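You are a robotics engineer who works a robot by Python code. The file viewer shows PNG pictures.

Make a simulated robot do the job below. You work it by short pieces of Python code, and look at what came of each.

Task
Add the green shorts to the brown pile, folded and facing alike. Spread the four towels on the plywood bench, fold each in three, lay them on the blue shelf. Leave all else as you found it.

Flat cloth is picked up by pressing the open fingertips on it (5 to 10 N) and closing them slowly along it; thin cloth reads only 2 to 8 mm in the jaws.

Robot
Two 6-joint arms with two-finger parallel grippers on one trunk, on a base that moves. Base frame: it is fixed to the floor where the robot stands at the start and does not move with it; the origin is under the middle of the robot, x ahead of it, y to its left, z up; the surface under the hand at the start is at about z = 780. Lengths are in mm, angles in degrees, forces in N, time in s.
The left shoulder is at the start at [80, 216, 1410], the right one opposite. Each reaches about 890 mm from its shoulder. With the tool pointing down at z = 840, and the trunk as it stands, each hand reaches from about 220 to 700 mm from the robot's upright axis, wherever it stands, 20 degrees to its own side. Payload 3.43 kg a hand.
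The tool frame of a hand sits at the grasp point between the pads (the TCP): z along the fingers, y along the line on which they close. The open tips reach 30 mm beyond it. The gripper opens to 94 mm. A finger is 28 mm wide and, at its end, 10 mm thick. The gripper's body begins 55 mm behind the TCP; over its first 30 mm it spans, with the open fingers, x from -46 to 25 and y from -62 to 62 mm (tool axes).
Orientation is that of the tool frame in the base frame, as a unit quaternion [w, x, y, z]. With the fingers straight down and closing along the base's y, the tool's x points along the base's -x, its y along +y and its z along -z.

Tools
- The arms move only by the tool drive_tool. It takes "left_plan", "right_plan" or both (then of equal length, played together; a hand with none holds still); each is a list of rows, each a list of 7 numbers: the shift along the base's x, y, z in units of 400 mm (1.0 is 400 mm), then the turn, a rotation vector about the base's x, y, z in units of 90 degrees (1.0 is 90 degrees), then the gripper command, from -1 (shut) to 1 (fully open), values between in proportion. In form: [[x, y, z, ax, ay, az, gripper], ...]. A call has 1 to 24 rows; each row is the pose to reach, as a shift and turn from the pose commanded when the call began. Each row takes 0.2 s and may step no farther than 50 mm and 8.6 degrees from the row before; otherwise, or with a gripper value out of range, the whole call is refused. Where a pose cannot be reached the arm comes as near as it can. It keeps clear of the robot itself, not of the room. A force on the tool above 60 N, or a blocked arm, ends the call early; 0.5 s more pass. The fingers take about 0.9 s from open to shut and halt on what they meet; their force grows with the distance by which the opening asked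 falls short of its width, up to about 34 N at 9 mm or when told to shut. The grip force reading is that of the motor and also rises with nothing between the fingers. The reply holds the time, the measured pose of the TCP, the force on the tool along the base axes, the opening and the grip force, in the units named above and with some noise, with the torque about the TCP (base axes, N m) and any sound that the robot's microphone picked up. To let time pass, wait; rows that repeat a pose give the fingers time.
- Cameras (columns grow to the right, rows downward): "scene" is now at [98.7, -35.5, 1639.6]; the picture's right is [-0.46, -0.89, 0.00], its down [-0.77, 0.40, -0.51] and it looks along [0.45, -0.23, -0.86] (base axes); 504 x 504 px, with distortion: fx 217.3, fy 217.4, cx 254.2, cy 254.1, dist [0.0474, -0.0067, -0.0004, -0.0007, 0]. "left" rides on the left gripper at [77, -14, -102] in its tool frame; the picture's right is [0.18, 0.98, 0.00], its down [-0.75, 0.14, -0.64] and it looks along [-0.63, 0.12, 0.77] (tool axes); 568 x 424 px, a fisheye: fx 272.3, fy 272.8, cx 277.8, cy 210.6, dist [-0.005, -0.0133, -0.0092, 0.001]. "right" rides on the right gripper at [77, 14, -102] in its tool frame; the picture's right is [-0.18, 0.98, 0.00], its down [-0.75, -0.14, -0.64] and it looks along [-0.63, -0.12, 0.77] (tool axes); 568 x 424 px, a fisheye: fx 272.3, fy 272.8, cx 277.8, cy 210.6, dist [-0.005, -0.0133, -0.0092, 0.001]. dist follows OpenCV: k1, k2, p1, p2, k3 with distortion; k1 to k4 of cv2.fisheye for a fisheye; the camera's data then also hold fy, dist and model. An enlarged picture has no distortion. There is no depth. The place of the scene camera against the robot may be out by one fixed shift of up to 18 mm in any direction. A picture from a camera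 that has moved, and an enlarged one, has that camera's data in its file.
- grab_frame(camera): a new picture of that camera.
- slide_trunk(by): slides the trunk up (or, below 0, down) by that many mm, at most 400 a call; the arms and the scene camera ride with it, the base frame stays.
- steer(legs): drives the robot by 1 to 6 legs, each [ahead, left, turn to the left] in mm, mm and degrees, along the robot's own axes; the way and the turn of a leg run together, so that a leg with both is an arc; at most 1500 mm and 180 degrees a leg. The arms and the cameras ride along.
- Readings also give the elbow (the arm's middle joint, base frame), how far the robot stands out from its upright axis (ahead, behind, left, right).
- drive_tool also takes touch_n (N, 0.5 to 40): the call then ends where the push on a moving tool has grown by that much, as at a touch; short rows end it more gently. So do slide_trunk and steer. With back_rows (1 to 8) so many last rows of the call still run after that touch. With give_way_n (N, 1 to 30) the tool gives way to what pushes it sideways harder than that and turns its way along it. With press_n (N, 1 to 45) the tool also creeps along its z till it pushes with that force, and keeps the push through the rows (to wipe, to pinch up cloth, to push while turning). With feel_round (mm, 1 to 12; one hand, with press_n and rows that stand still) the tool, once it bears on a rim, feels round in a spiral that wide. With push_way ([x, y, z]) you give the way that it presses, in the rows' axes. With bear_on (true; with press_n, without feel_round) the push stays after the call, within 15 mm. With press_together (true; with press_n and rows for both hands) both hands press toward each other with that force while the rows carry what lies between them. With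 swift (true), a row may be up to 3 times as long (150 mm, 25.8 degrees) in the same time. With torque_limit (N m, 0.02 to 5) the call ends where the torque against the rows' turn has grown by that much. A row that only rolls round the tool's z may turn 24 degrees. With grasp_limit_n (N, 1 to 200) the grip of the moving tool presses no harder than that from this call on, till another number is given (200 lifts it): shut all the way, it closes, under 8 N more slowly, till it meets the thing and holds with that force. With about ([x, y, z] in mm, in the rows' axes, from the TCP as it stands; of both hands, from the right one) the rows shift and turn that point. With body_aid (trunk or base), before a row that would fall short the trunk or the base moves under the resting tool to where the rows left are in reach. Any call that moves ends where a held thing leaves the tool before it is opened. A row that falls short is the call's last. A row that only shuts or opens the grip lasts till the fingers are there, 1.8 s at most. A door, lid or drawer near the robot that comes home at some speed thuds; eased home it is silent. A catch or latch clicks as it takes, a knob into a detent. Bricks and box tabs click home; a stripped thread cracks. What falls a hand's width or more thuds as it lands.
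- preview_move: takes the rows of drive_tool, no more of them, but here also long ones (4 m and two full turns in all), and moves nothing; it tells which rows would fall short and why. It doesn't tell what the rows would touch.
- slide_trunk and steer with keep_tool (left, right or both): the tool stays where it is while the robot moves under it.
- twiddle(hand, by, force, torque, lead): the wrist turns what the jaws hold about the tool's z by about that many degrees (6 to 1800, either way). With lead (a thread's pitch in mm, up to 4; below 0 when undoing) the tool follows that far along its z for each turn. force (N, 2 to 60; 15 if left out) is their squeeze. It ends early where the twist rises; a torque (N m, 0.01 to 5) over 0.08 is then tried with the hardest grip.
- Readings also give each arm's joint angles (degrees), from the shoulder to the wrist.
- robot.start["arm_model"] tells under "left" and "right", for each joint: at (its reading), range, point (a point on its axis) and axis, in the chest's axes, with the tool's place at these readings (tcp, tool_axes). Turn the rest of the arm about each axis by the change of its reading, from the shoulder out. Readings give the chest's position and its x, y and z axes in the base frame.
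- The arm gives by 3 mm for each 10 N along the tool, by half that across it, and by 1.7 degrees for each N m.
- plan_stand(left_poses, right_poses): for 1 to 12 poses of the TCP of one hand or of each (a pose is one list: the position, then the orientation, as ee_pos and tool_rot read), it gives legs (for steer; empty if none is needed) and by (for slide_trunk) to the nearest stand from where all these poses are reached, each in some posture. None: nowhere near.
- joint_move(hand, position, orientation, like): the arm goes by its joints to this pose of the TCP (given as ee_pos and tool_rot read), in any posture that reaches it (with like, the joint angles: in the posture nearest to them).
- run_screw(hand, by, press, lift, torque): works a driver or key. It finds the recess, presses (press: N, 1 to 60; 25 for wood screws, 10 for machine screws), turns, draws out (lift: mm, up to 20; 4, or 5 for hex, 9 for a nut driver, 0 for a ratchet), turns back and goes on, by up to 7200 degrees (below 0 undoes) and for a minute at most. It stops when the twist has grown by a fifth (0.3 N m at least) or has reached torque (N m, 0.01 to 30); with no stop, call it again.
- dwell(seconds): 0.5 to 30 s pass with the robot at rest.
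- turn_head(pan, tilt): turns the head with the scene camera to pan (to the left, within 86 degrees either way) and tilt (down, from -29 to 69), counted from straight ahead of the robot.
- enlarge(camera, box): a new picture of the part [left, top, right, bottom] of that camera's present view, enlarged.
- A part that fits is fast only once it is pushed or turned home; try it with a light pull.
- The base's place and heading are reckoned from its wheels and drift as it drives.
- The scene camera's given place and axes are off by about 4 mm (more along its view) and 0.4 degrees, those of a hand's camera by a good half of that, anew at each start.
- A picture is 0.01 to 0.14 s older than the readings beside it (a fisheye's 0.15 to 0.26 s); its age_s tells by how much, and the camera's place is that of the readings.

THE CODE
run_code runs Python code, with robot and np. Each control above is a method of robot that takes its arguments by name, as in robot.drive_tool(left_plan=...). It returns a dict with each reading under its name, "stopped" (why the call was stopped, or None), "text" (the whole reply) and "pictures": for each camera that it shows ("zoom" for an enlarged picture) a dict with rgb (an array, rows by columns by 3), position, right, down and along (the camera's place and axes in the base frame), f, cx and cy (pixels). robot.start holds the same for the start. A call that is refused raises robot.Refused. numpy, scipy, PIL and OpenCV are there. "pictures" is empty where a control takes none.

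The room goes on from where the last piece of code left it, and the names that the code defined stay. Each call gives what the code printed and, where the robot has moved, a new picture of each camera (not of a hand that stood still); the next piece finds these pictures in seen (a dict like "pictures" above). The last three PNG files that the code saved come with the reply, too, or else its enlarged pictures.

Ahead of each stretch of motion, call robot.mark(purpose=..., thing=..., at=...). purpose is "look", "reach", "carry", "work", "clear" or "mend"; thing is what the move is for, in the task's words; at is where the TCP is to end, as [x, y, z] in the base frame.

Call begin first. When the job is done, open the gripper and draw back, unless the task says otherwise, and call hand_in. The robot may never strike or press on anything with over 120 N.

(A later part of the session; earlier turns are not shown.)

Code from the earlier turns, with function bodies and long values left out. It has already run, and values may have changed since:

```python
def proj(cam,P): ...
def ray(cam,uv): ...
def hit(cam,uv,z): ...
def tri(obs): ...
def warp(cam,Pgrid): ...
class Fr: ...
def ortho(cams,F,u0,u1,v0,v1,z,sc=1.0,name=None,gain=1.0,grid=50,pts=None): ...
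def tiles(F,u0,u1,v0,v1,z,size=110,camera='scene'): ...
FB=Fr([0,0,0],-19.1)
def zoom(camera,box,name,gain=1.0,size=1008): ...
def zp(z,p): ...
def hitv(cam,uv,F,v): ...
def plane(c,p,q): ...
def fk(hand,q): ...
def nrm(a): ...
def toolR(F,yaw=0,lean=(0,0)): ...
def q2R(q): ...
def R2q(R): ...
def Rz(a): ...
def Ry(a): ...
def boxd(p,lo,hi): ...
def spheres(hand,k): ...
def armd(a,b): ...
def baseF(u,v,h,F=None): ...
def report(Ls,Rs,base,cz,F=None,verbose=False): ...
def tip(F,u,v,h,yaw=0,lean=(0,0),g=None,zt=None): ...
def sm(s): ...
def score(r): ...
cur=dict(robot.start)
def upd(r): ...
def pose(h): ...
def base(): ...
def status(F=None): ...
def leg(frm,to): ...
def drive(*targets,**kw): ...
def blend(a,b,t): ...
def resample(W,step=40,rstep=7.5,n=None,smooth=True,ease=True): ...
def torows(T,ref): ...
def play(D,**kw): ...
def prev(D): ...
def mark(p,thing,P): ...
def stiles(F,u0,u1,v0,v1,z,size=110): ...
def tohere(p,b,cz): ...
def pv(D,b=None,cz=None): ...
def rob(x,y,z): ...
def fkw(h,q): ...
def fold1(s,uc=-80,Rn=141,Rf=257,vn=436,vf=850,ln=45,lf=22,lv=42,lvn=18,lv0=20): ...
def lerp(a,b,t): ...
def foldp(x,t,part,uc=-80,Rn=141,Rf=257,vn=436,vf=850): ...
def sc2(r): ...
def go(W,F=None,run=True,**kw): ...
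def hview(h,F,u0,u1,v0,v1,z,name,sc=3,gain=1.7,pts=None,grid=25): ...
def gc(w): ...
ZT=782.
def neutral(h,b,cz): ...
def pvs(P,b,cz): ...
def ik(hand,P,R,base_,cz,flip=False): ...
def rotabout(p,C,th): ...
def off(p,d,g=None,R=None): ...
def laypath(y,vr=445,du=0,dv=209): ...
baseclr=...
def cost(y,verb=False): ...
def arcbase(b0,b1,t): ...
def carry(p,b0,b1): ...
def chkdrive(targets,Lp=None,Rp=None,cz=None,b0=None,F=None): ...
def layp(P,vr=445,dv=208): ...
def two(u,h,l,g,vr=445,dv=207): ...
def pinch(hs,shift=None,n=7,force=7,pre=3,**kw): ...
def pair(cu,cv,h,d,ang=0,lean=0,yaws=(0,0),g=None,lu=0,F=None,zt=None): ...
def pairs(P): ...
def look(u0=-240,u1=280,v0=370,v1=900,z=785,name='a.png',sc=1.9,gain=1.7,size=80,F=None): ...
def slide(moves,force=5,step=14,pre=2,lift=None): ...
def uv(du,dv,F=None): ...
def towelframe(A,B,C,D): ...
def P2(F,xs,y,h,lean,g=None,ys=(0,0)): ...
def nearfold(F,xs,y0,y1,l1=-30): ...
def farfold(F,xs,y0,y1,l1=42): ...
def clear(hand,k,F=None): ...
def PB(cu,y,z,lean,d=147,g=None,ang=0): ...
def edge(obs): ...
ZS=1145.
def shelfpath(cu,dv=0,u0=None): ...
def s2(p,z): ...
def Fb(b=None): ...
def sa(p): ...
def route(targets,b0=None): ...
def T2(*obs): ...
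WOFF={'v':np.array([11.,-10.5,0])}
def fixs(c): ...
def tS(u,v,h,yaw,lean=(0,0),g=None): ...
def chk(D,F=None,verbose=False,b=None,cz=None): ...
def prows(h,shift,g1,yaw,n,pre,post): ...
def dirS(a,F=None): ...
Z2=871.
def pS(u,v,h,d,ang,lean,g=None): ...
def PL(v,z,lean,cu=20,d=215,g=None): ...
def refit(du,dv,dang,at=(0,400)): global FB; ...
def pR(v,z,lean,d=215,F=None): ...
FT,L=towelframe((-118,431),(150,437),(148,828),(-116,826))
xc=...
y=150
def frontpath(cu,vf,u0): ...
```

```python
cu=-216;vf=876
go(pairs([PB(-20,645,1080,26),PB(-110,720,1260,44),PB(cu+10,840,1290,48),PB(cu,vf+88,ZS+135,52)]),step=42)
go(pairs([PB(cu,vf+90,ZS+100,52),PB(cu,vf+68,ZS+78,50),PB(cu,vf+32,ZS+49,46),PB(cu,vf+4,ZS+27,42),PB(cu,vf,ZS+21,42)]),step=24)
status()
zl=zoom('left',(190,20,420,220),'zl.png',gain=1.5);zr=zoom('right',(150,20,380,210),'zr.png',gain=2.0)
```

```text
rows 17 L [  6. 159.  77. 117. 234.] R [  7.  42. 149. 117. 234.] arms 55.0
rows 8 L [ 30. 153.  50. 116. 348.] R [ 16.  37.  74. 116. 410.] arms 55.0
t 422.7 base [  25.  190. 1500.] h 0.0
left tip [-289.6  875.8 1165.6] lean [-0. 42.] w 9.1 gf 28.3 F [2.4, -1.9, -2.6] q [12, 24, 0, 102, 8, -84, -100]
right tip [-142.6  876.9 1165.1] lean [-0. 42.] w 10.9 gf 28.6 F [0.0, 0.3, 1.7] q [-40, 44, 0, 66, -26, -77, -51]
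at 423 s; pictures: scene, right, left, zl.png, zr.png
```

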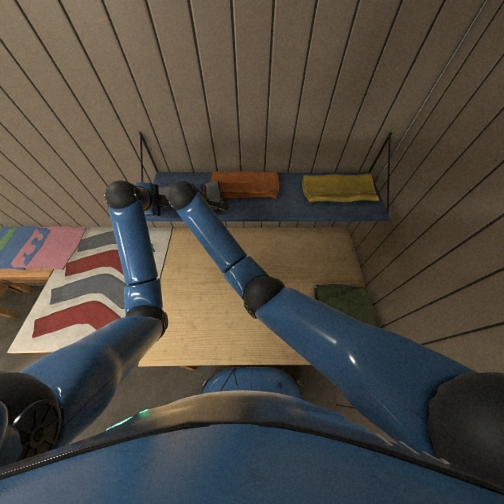

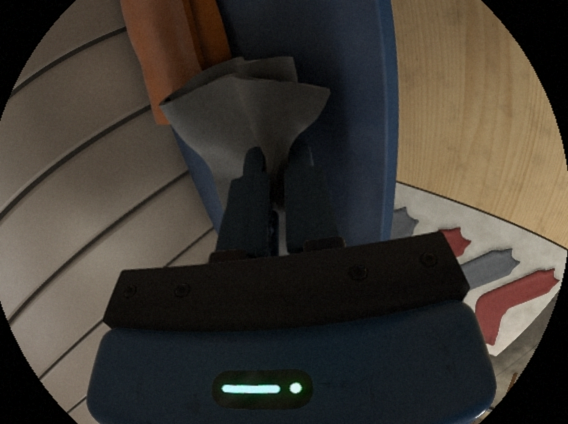

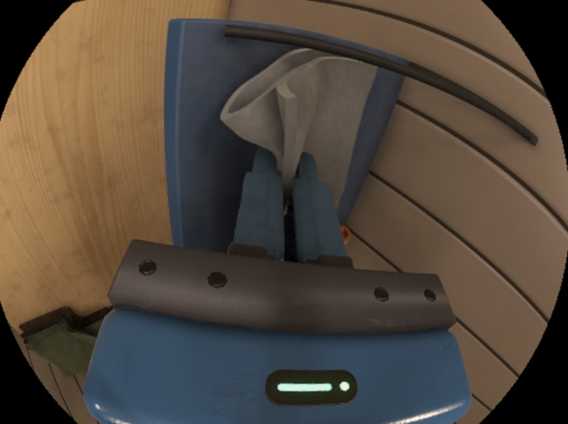

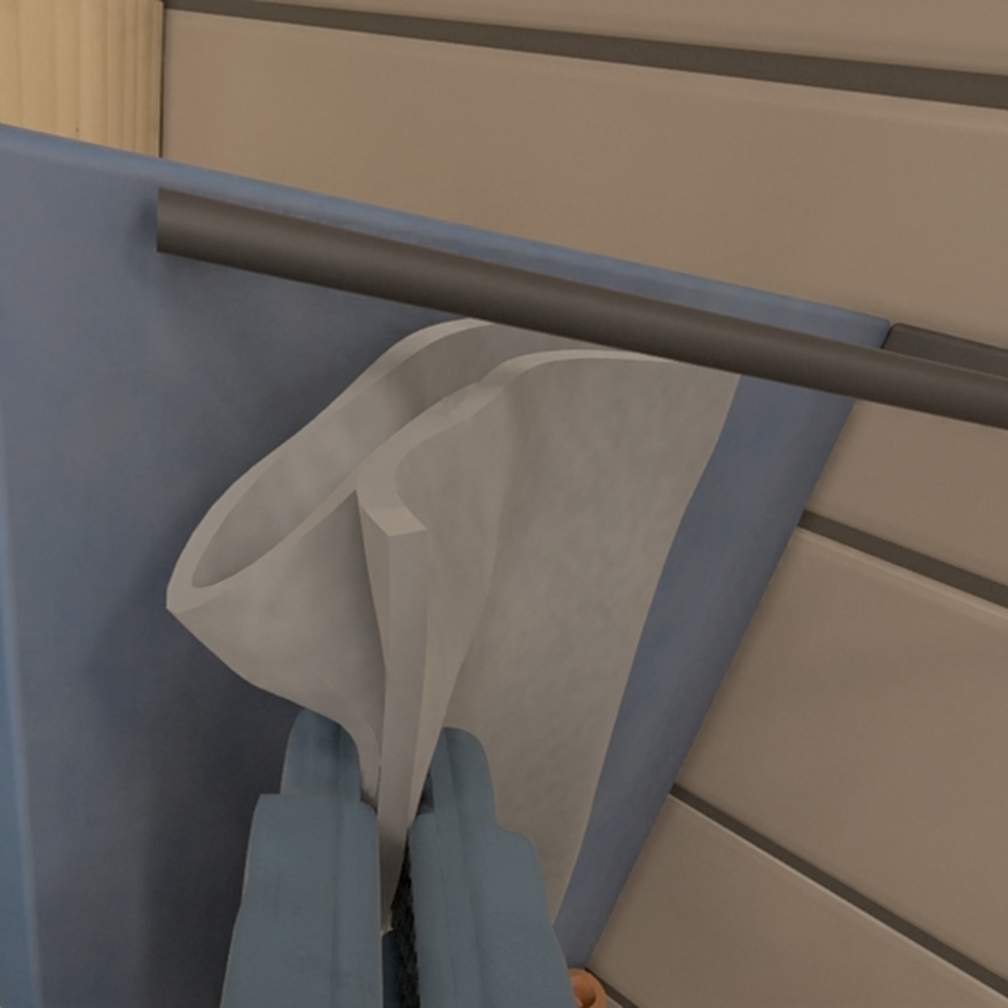

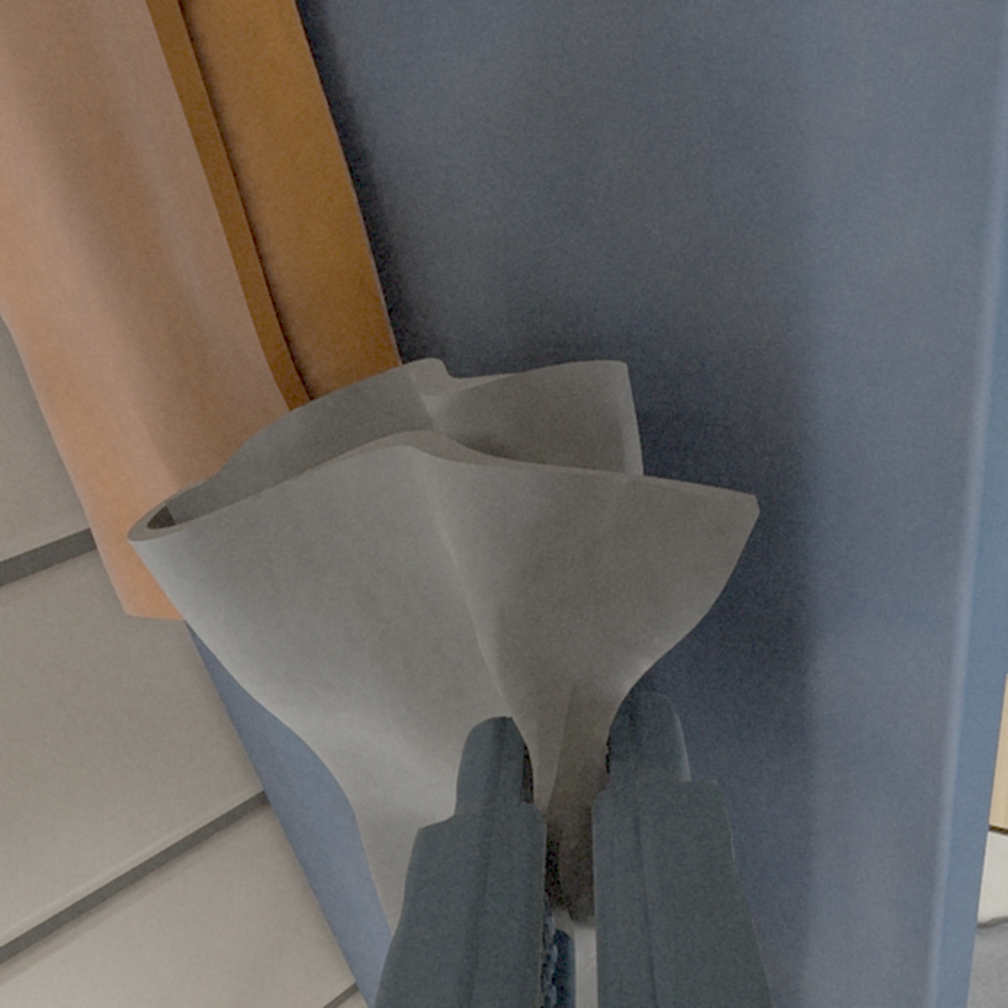

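```python
mark('clear','grey towel',FB.w(-100,680,1200))
play(resample(pairs([PB(cu,vf,ZS+24,42,g=30)]),n=3,ease=False))
go(pairs([PB(cu,vf-12,ZS+23,38,g=30),PB(cu,vf-35,ZS+22,34,g=30),PB(cu,vf-66,ZS+23,34,g=30),PB(cu+15,vf-105,ZS+40,36,d=170,g=32),PB(cu+110,680,ZS+10,32,d=260,g=34)]),step=26)
status()
look(-420,560,780,1120,ZS+8,'s.png',sc=1.3,size=90)
zs=zoom('scene',(130,140,260,250),'zs.png',gain=1.8)
```

```text
rows 12 L [  8. 201.  53. 214. 311.] R [  7.  76.  86. 214. 319.] arms 55.0
t 427.5 base [  25.  190. 1500.] h 0.0
left tip [-236.6  680.1 1154.8] lean [-0. 32.] w 32.8 gf 0.1 F [0.9, -1.9, -0.8] q [9, 3, 0, 136, 5, -107, -96]
right tip [  23.8  679.8 1155.2] lean [-0. 32.] w 33.0 gf 0.1 F [1.4, -0.4, 0.0] q [-37, 12, 0, 124, -20, -108, -63]
at 428 s; pictures: scene, right, left, s.png, zs.png
```

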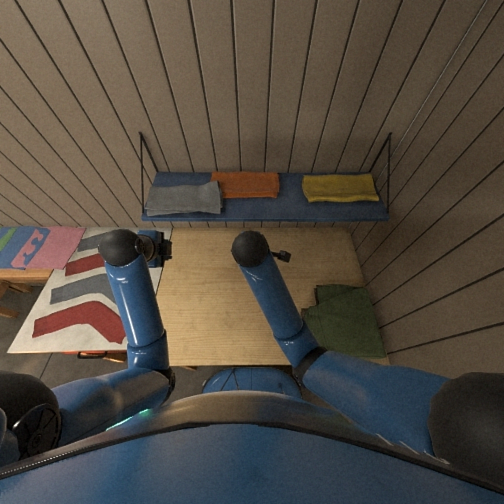

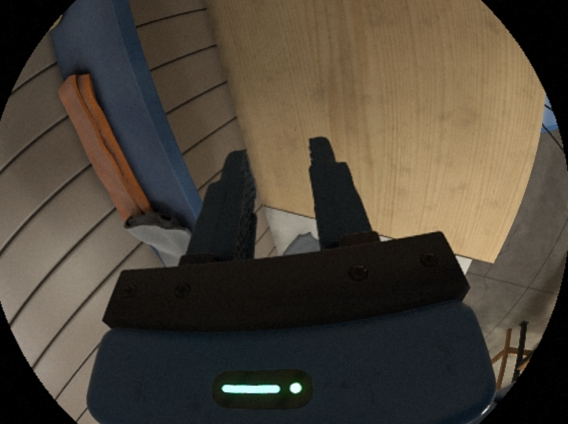

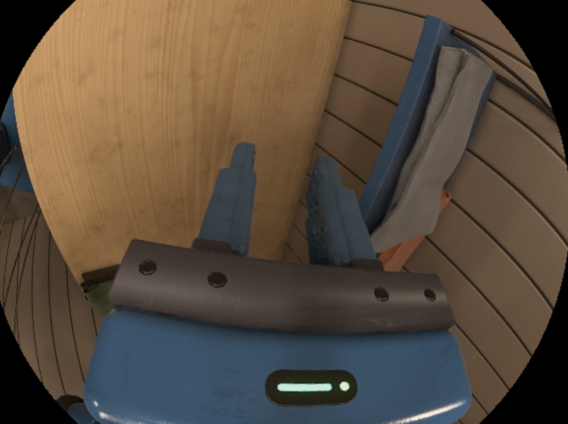

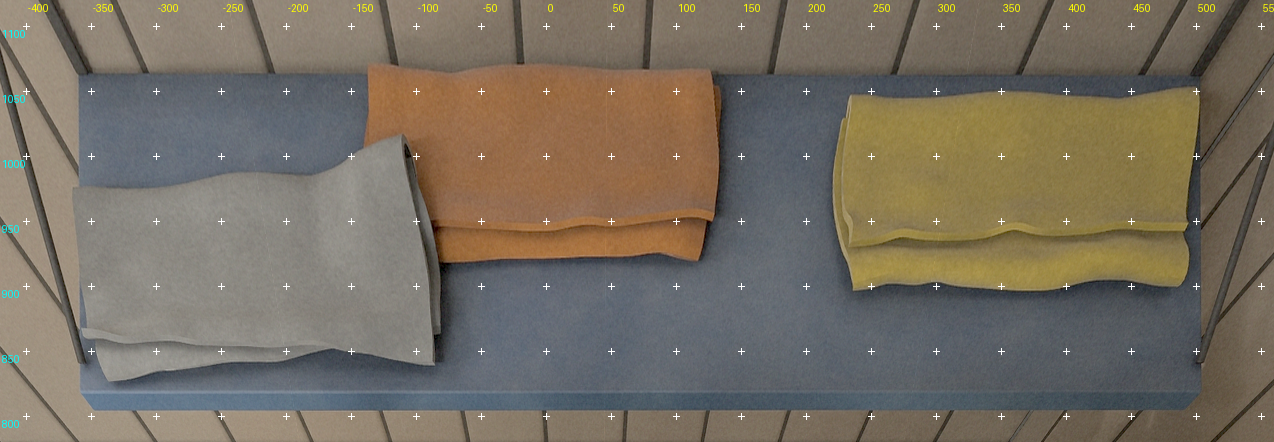

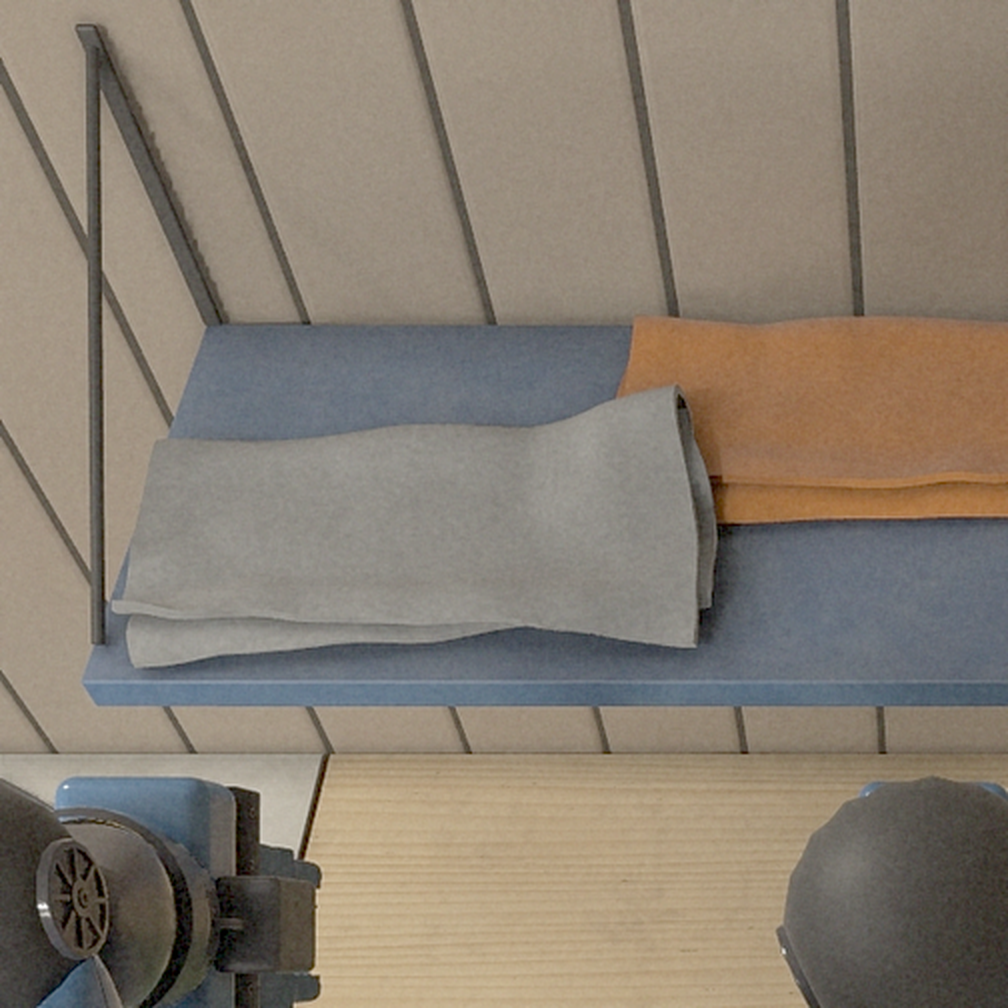

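```python
Fr0=Fb()
T={'left':[tip(Fr0,-235,400,1050-ZT,-50,(0,18),34)],'right':[tip(Fr0,215,400,1050-ZT,110,(0,18),34)]}
D=go(T,run=False)
tg=[baseF(-40,60,35),baseF(-200,35,90),baseF(-1150,40,92),baseF(-1520,-170,188)]
route(tg);chkdrive(tg[:2],Lp=T['left'][-1],Rp=T['right'][-1])
mark('reach','red towel',FB.w(-1480,-780,Z2+35))
play(D)
r=drive(*tg);print(r['stopped']);status()
WOFF['v']=np.array([11.,-10.5,0])
FS=Fb()
look(-420,360,280,900,876,'m1.png',sc=1.6,gain=1.1,F=FS)
```

```text
rows 8 L [  8. 348. 187. 403. 311.] R [  7. 306. 189. 221. 312.] arms 180.0
{'saw': 75, 'rail': 32, 'handle': 108, 'green': 165, 'socks': 43, 'legR': 176, 'legL': 56, 'wall': 222}
drive: L [206. 457. 333.] R [211. 221. 321.] base 60
None
t 445.8 base [-1493.  -160.  1500.] h 187.4
left tip [-1207.9  -526.6  1050.6] lean [  2. -18.] w 32.8 gf 0.0 F [-1.5, 1.1, -0.7] q [5, -12, 0, 134, 2, -104, -54]
right tip [-1653.9  -584.6  1050.6] lean [  2. -18.] w 33.0 gf 0.1 F [-0.6, 0.8, -1.2] q [0, -12, 0, 134, 0, -104, -110]
at 446 s; pictures: scene, right, left, m1.png
```

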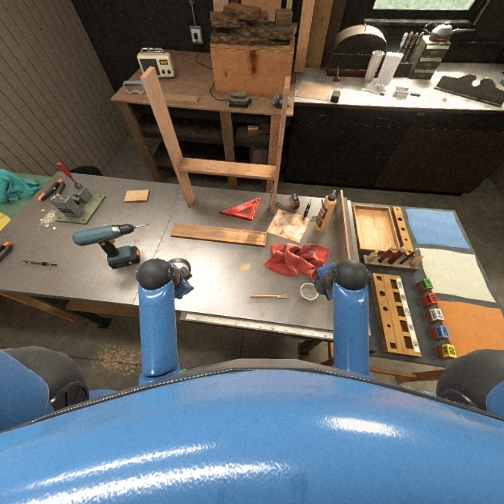

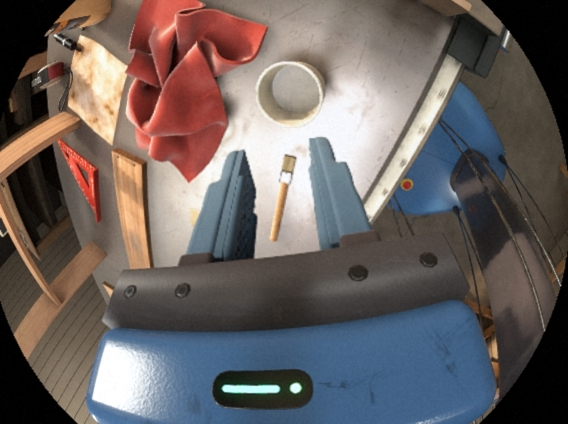

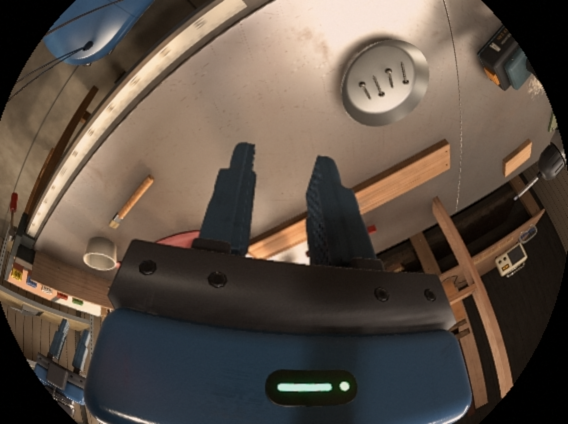

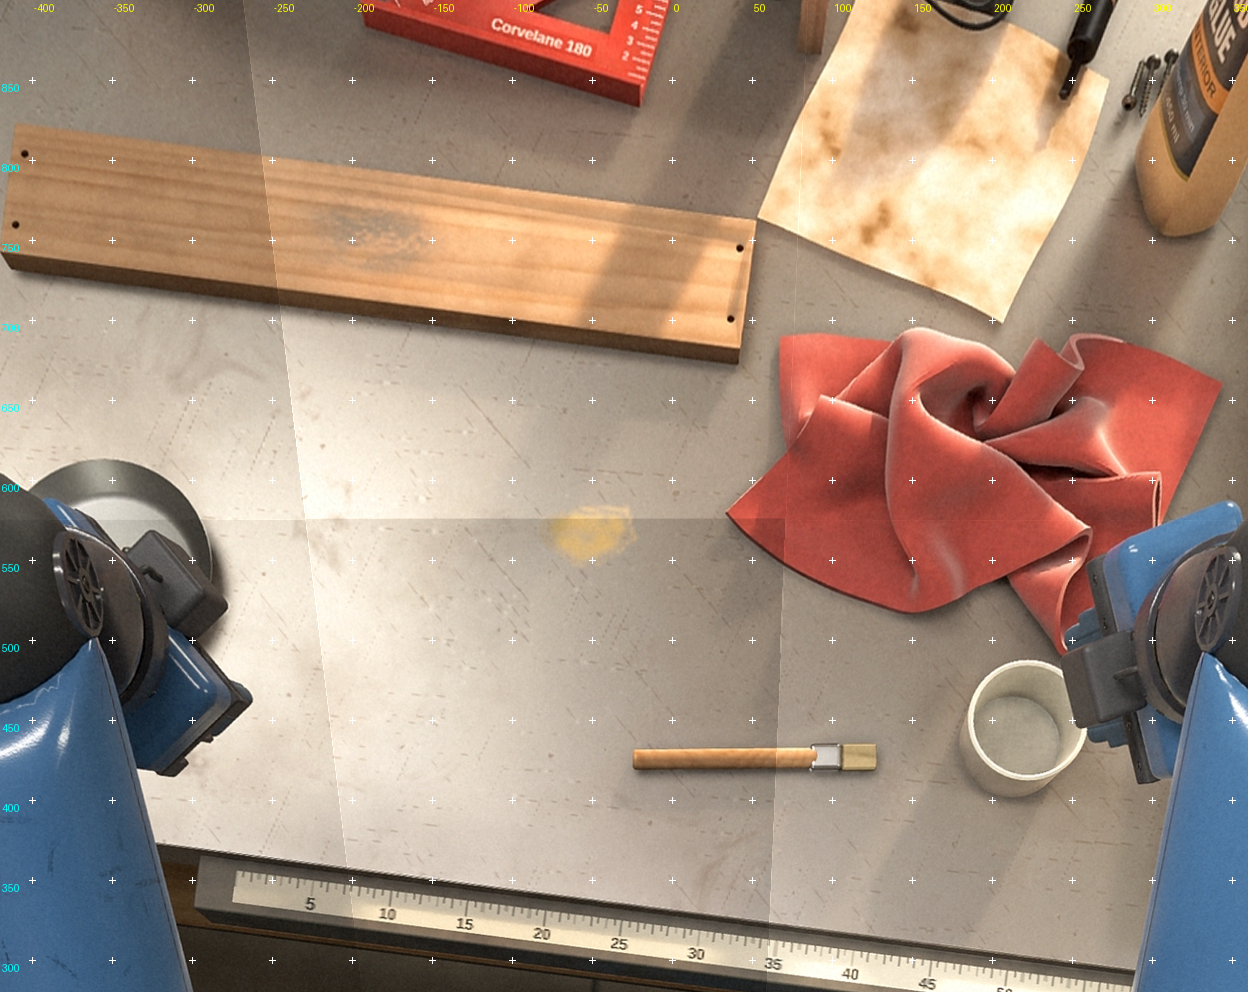

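```python
def ln(a,m=3): return (m*np.cos(np.radians(a)),m*np.sin(np.radians(a)))
b,cz=base()
for c in (1440,1400):
    print(c,report([tS(56,587,4,-41,ln(-41),34),tS(-46,515,35,-45,ln(-41),0)],[tS(200,640,110,160,(0,6),34),tS(80,668,4,175,ln(-5),32)],b,c)[[0,1,5,6,10]],ik('right',*tS(80,668,4,175,ln(-5))[:2],b,c)['q'].round())
D=go({'left':[tS(-100,510,165,-45,(1,8),34),tS(45,580,135,-41,(2,0),34)],'right':[tS(222,520,190,135,(0,12),34),tS(215,625,215,160,(0,8),34)]},run=False)
play(D)
r=upd(robot.slide_trunk(by=-85))
status(FS)
hview('left',FS,-40,200,480,740,874,'hl.png',sc=3.5,gain=1.0);hview('right',FS,0,240,540,780,874,'hr.png',sc=3.5,gain=1.0)
```

```text
1440 [12. 18. 11. -8. 40.] [ -14.   56.    0.   13.   -3.  -69. -160.]
1400 [ 5. 37.  7. 11. 40.] [ -14.   49.    0.   33.   -3.  -83. -161.]
rows 10 L [   5.   67. 1310. 1217.  648.] R [   4.  140. 1659. 1273.  890.] arms 47.0
t 450.5 base [   0.    2. 1415.] h -0.0
left tip [ 45.4 583.5 920.3] lean [ 2. -0.] w 32.8 gf 0.0 F [1.3, 0.5, 1.1] q [-27, 36, 0, 63, 2, -98, -14]
right tip [215.4 627.7 999.9] lean [0. 8.] w 33.0 gf 0.1 F [-0.7, 0.1, -1.2] q [0, 30, 0, 87, 0, -109, -160]
at 450 s; pictures: scene, right, left, hl.png, hr.png
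```

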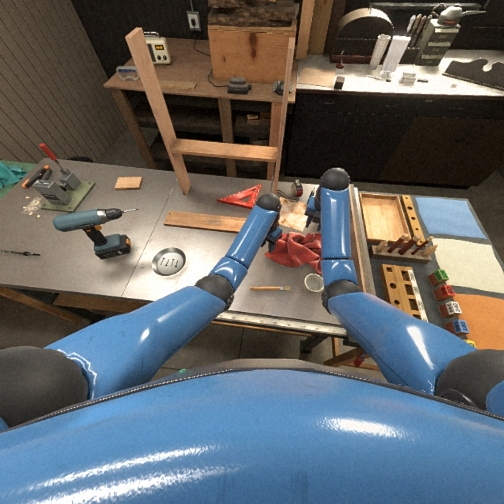

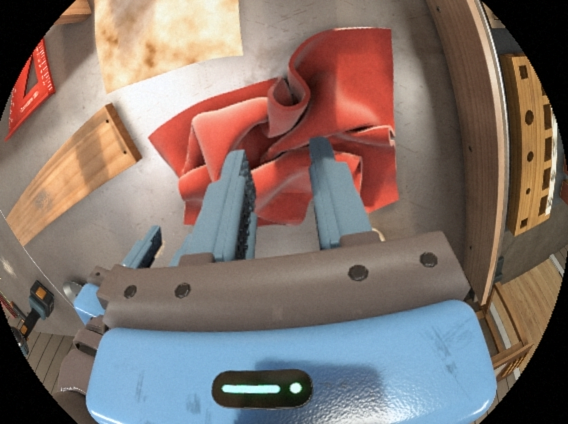

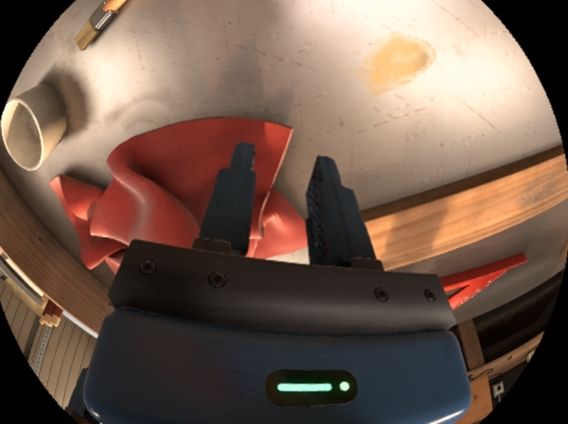

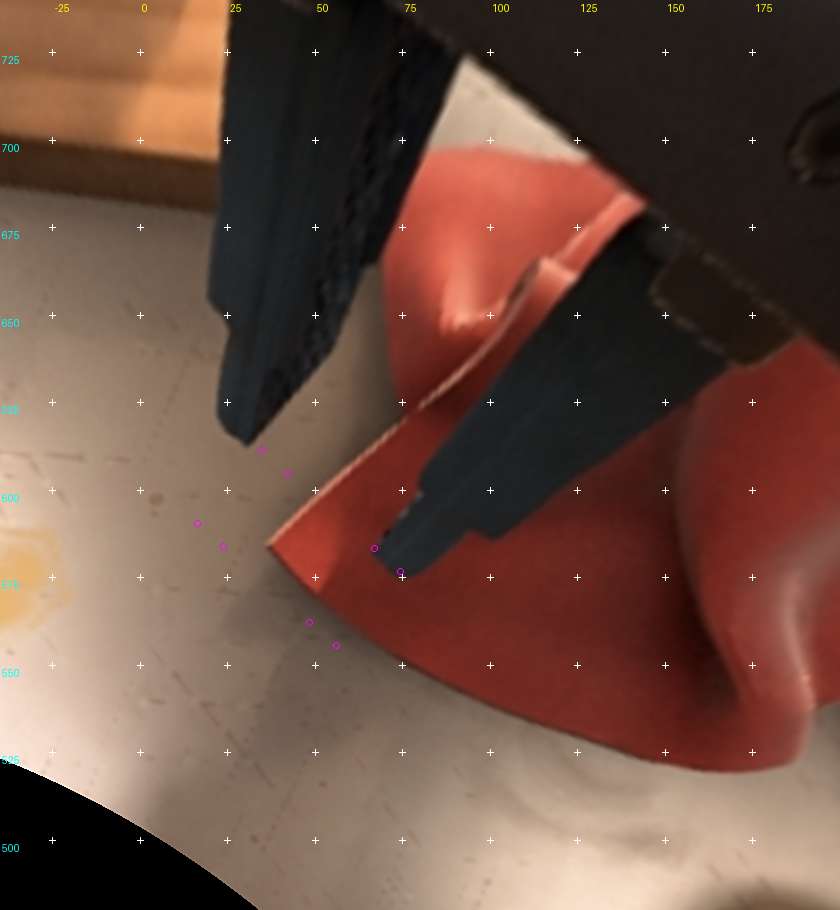

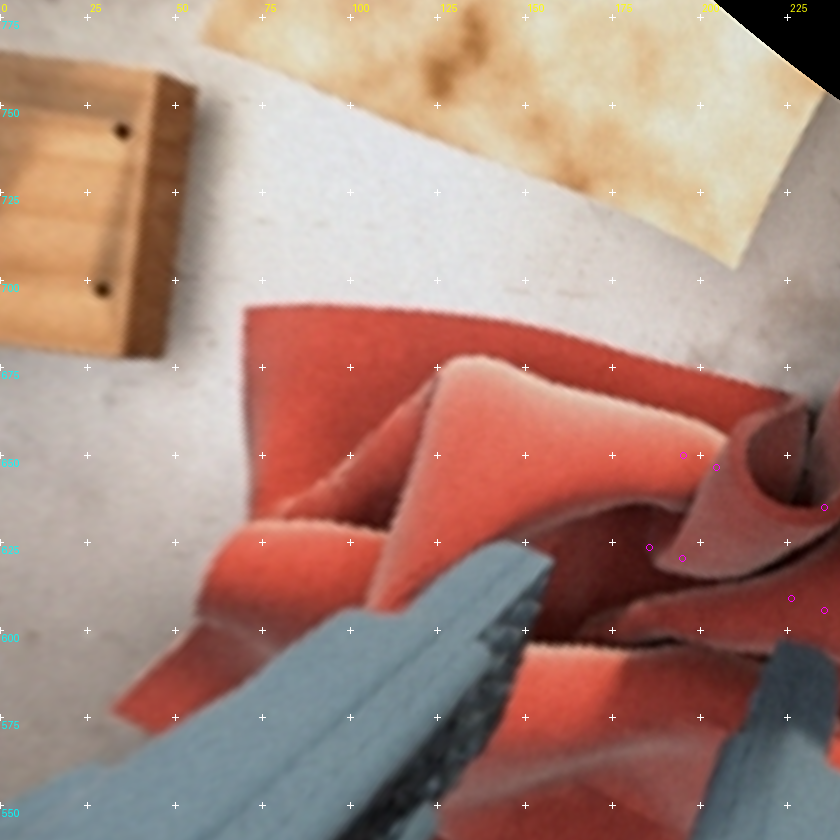

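```python
r=upd(robot.slide_trunk(by=-28))
go({'left':[tS(54,589,14,-44,ln(-44),34),tS(54,589,3,-44,ln(-44),34)]},step=12)
r=pinch(['left'],{'left':13*dirS(-44)},n=6,pre=4)
status(FS)
if cur['left_width']>1.5:
    mark('work','red towel: draw its corners apart',FS.w(-40,510,Z2+60))
    go({'left':[tS(40,565,22,-44,ln(-44)),tS(-40,510,30,-42,ln(-44))],'right':[tS(190,640,95,162,(0,7),32),tS(92,660,62,168,(2,3),32)]},step=28)
    status(FS)
    hview('right',FS,-40,240,520,780,874,'hr.png',sc=3.5,gain=1.0)
    look(-150,360,400,800,876,'m1.png',sc=2,gain=1.1,F=FS)
```

```text
rows 3 L [  18.   42. 1348. 1241.  818.] R [   6.  139. 1689. 1297. 1011.] arms 44.0
t 455.1 base [  -0.    1. 1387.] h -0.0
left tip [ 62.4 580.8 873.2] lean [ 2. -2.] w 2.7 gf 34.4 F [-1.1, -1.0, 6.9] q [-28, 39, 0, 54, 2, -94, -16]
right tip [215.2 626.7 972. ] lean [0. 8.] w 33.0 gf 0.0 F [1.0, -0.4, -0.9] q [0, 30, 0, 87, 0, -109, -160]
rows 6 L [   3.   57. 1347. 1241.  774.] R [   7.   62. 1689. 1296. 1012.] arms 43.0
t 457.5 base [   0.    2. 1387.] h -0.0
left tip [-40.  508.  898.5] lean [ 2. -3.] w 2.6 gf 34.4 F [1.0, 0.4, -0.7] q [-21, 20, 0, 90, 4, -112, -20]
right tip [ 91.5 659.9 933. ] lean [2. 3.] w 33.0 gf 0.1 F [-0.6, -0.6, -1.5] q [-13, 40, 0, 62, -2, -100, -155]
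at 458 s; pictures: scene, right, left, hr.png, m1.png
```

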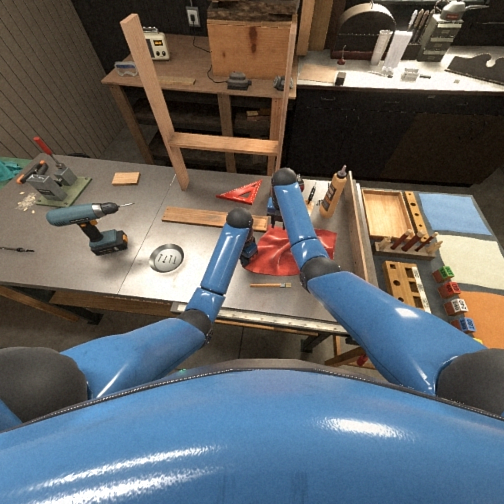

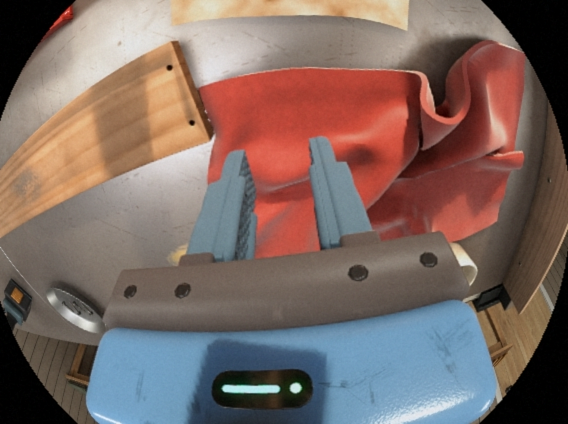

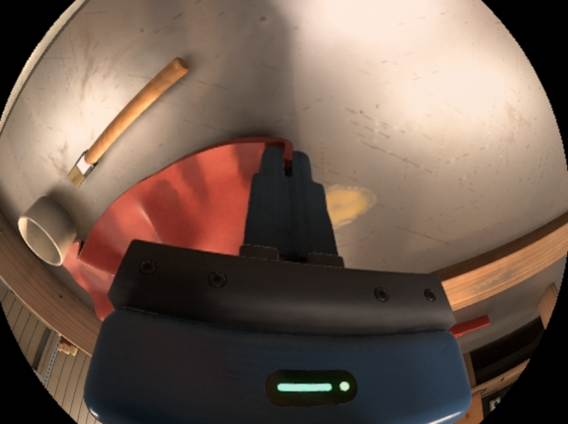

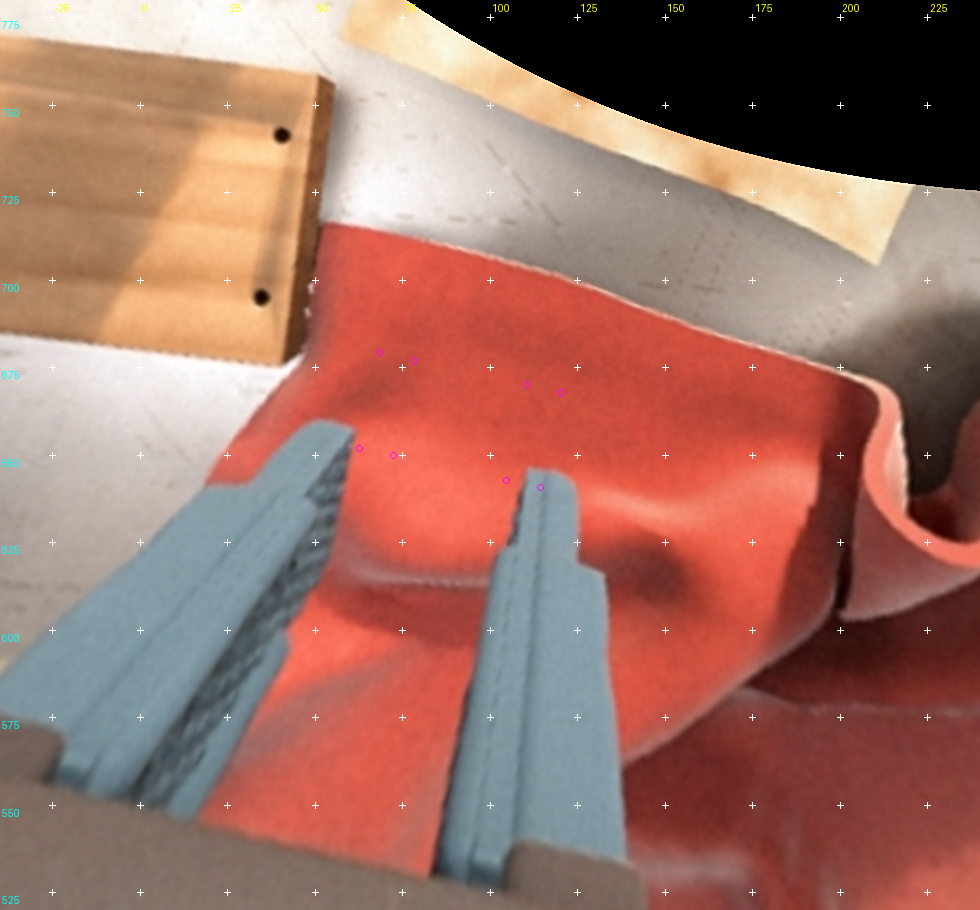

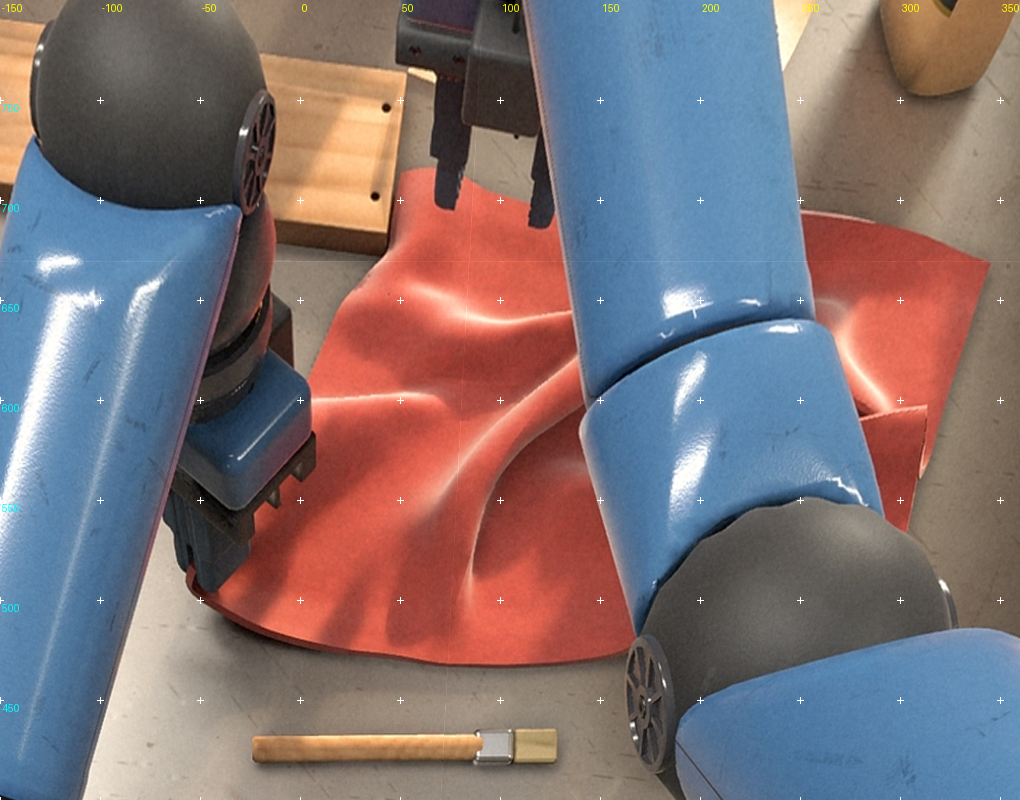

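```python
b,cz=base()
for c in (1387,1360,1340):
    for l in (0,4,8):
        Rp=tS(84,690,4,170,ln(95,l),32);Lp=tS(-40,508,27,-42,(2,6),0)
        print(c,l,report([Lp],[Rp],b,c)[[0,1,5,6,10]],ik('right',*Rp[:2],b,c)['q'].round())
```

```text
1387 0 [  9. 179.  14.   2.  86.] [ -12.   56.    0.   22.    0.  -78. -158.]
1387 4 [  9. 179.  14.  17.  83.] [ -12.   48.    0.   38.   -1.  -82. -158.]
1387 8 [  9. 179.  15.  31.  79.] [ -13.   43.    0.   47.   -1.  -82. -157.]
1360 0 [  5. 192.  14.  13.  83.] [ -12.   52.    0.   35.    0.  -87. -158.]
1360 4 [  5. 192.  14.  28.  79.] [ -12.   46.    0.   45.   -1.  -88. -158.]
1360 8 [  5. 192.  15.  42.  72.] [ -13.   42.    0.   53.   -1.  -87. -157.]
1340 0 [  1. 201.  14.  20.  81.] [ -12.   51.    0.   40.    0.  -91. -158.]
1340 4 [  1. 201.  14.  35.  72.] [ -12.   46.    0.   49.   -1.  -92. -158.]
1340 8 [  1. 201.  15.  49.  67.] [ -13.   42.    0.   56.   -1.  -91. -157.]
at 458 s; pictures: none, as the robot has not moved
```

```python
mark('reach','red towel: far corner',FS.w(85,690,Z2+35))
go({'right':[tS(85,688,34,170,ln(85,4),36),tS(85,690,6,170,ln(85,4),36)]},step=18)
status(FS)
r=pinch(['right'],{'right':9*dirS(-10)},n=6,pre=4)
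status(FS)
zr=zoom('right',(180,50,380,250),'zr.png',gain=1.0)
```

```text
rows 5 L [   3.  151. 1348. 1242.  774.] R [  15.   17. 1689. 1297. 1017.] arms 75.0
t 458.9 base [   0.    2. 1387.] h -0.0
left tip [-40.  508.1 898.3] lean [ 2. -3.] w 2.6 gf 34.2 F [1.0, 0.4, -0.7] q [-21, 20, 0, 90, 4, -112, -20]
right tip [ 85.3 689.5 877.2] lean [0. 4.] w 35.8 gf 0.1 F [0.0, 0.7, 0.2] q [-13, 48, 0, 38, -1, -82, -157]
t 461.6 base [  -0.    1. 1387.] h -0.0
left tip [-40.3 507.5 898.7] lean [ 2. -3.] w 2.6 gf 33.8 F [0.1, 0.5, -0.9] q [-21, 20, 0, 90, 4, -112, -20]
right tip [ 92.5 689.5 874.2] lean [-0.  4.] w 4.2 gf 34.2 F [-2.4, -1.7, 6.3] q [-12, 47, 0, 39, -1, -82, -158]
at 462 s; pictures: scene, right, zr.png
```

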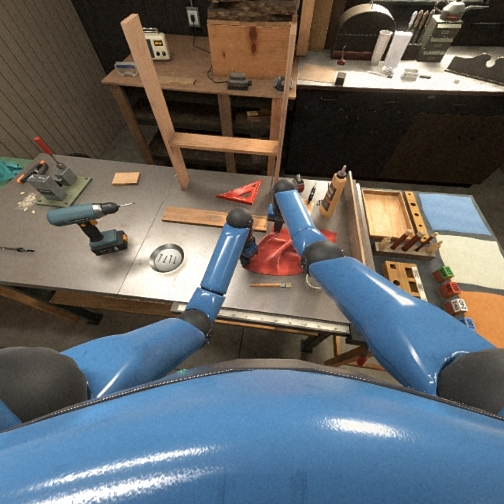

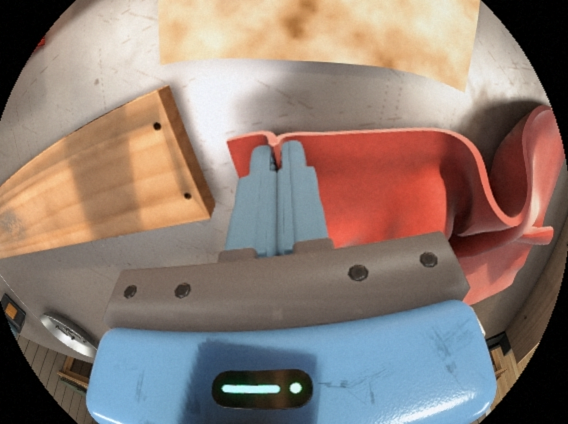

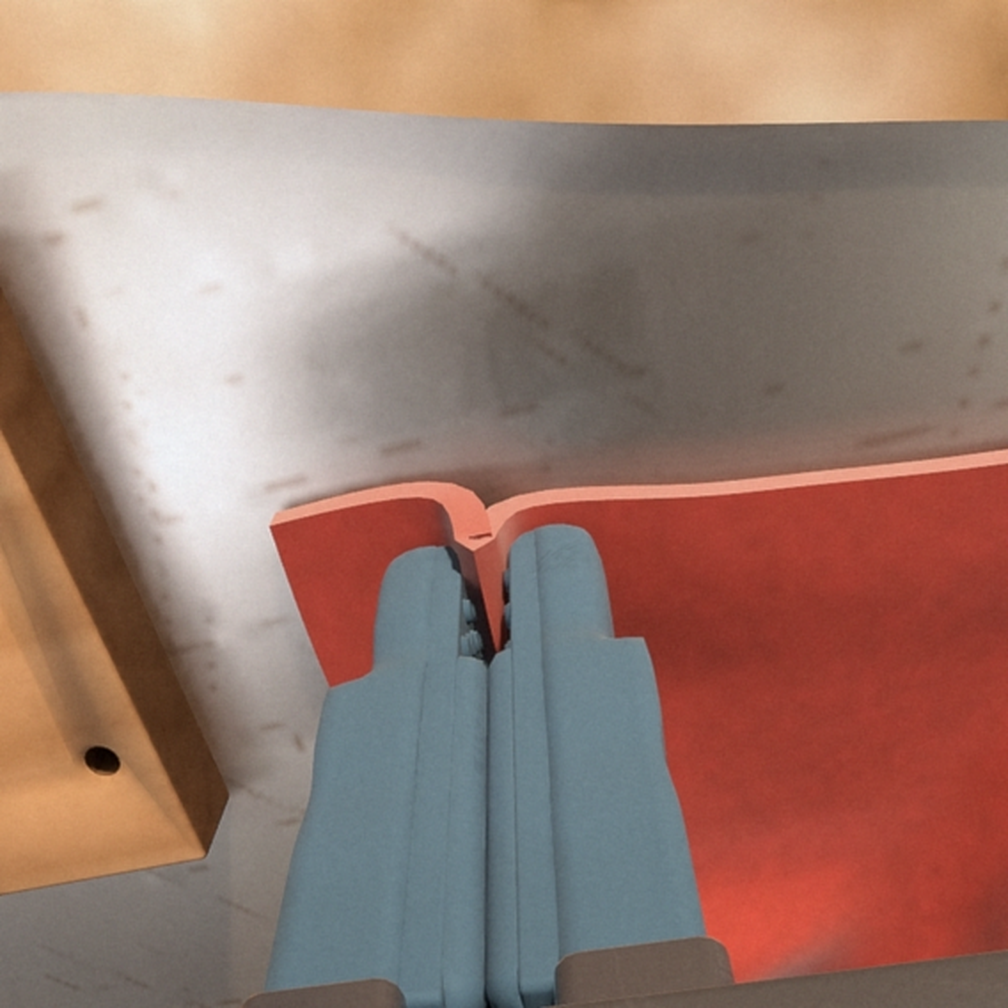

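```python
def pS2(u,v,h,d,ang,lean,dz=0,yr=90):
    a=np.radians(ang);e=np.array([np.cos(a),np.sin(a)]);c=np.array([u,v]);n=np.array([-np.sin(a*.5),np.cos(a*.5)])
    return (tS(*(c-e*d/2),h,ang-90,tuple(n*lean)),tS(*(c+e*d/2),h+dz,ang+yr,tuple(n*lean)))
S=[pS2(60,598,185,215,44,16,-22,104),pS2(100,600,270,214,30,30,-22,95),pS2(105,600,370,214,16,44,-22),pS2(70,585,440,214,5,52,-22),pS2(20,565,465,214,0,55,-22)]
b,cz=base()
for s in S: print(report([s[0]],[s[1]],b,1500)[[0,1,5,6,10]])
print(pvs(pairs(S),b,1500))
```

```text
[  7. 190.  25.  98.  73.]
[  8. 223.  21. 191.  90.]
[ 10. 267.  19. 280. 118.]
[ 10. 319.  13. 347. 123.]
[  8. 364.   8. 374. 123.]
ok
at 462 s; pictures: scene
```

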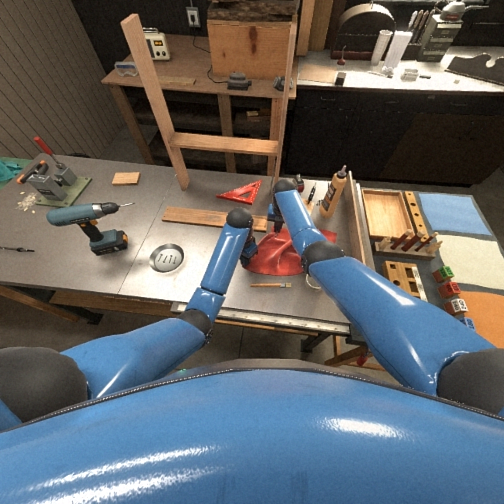

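```python
mark('carry','red towel',FB.w(20,800,815))
r=upd(robot.slide_trunk(by=1500-base()[1]))
go(pairs(S),step=36)
status(FS)
zs=zoom('scene',(170,150,360,340),'zs.png',gain=1.1)
```

```text
rows 15 L [   4.  158. 1373. 1242.  813.] R [   8.   29. 1703. 1298.  983.] arms 74.0
t 467.8 base [   0.    2. 1500.] h -0.0
left tip [ -87.4  564.4 1337. ] lean [-0. 55.] w 2.6 gf 34.4 F [-0.8, 1.7, -3.1] q [-24, 24, 0, 138, -20, -107, -82]
right tip [ 126.9  564.5 1314.2] lean [-0. 54.] w 4.0 gf 33.2 F [0.9, 0.2, -0.6] q [-17, 19, 0, 139, -14, -104, -84]
at 468 s; pictures: scene, right, left, zs.png
```

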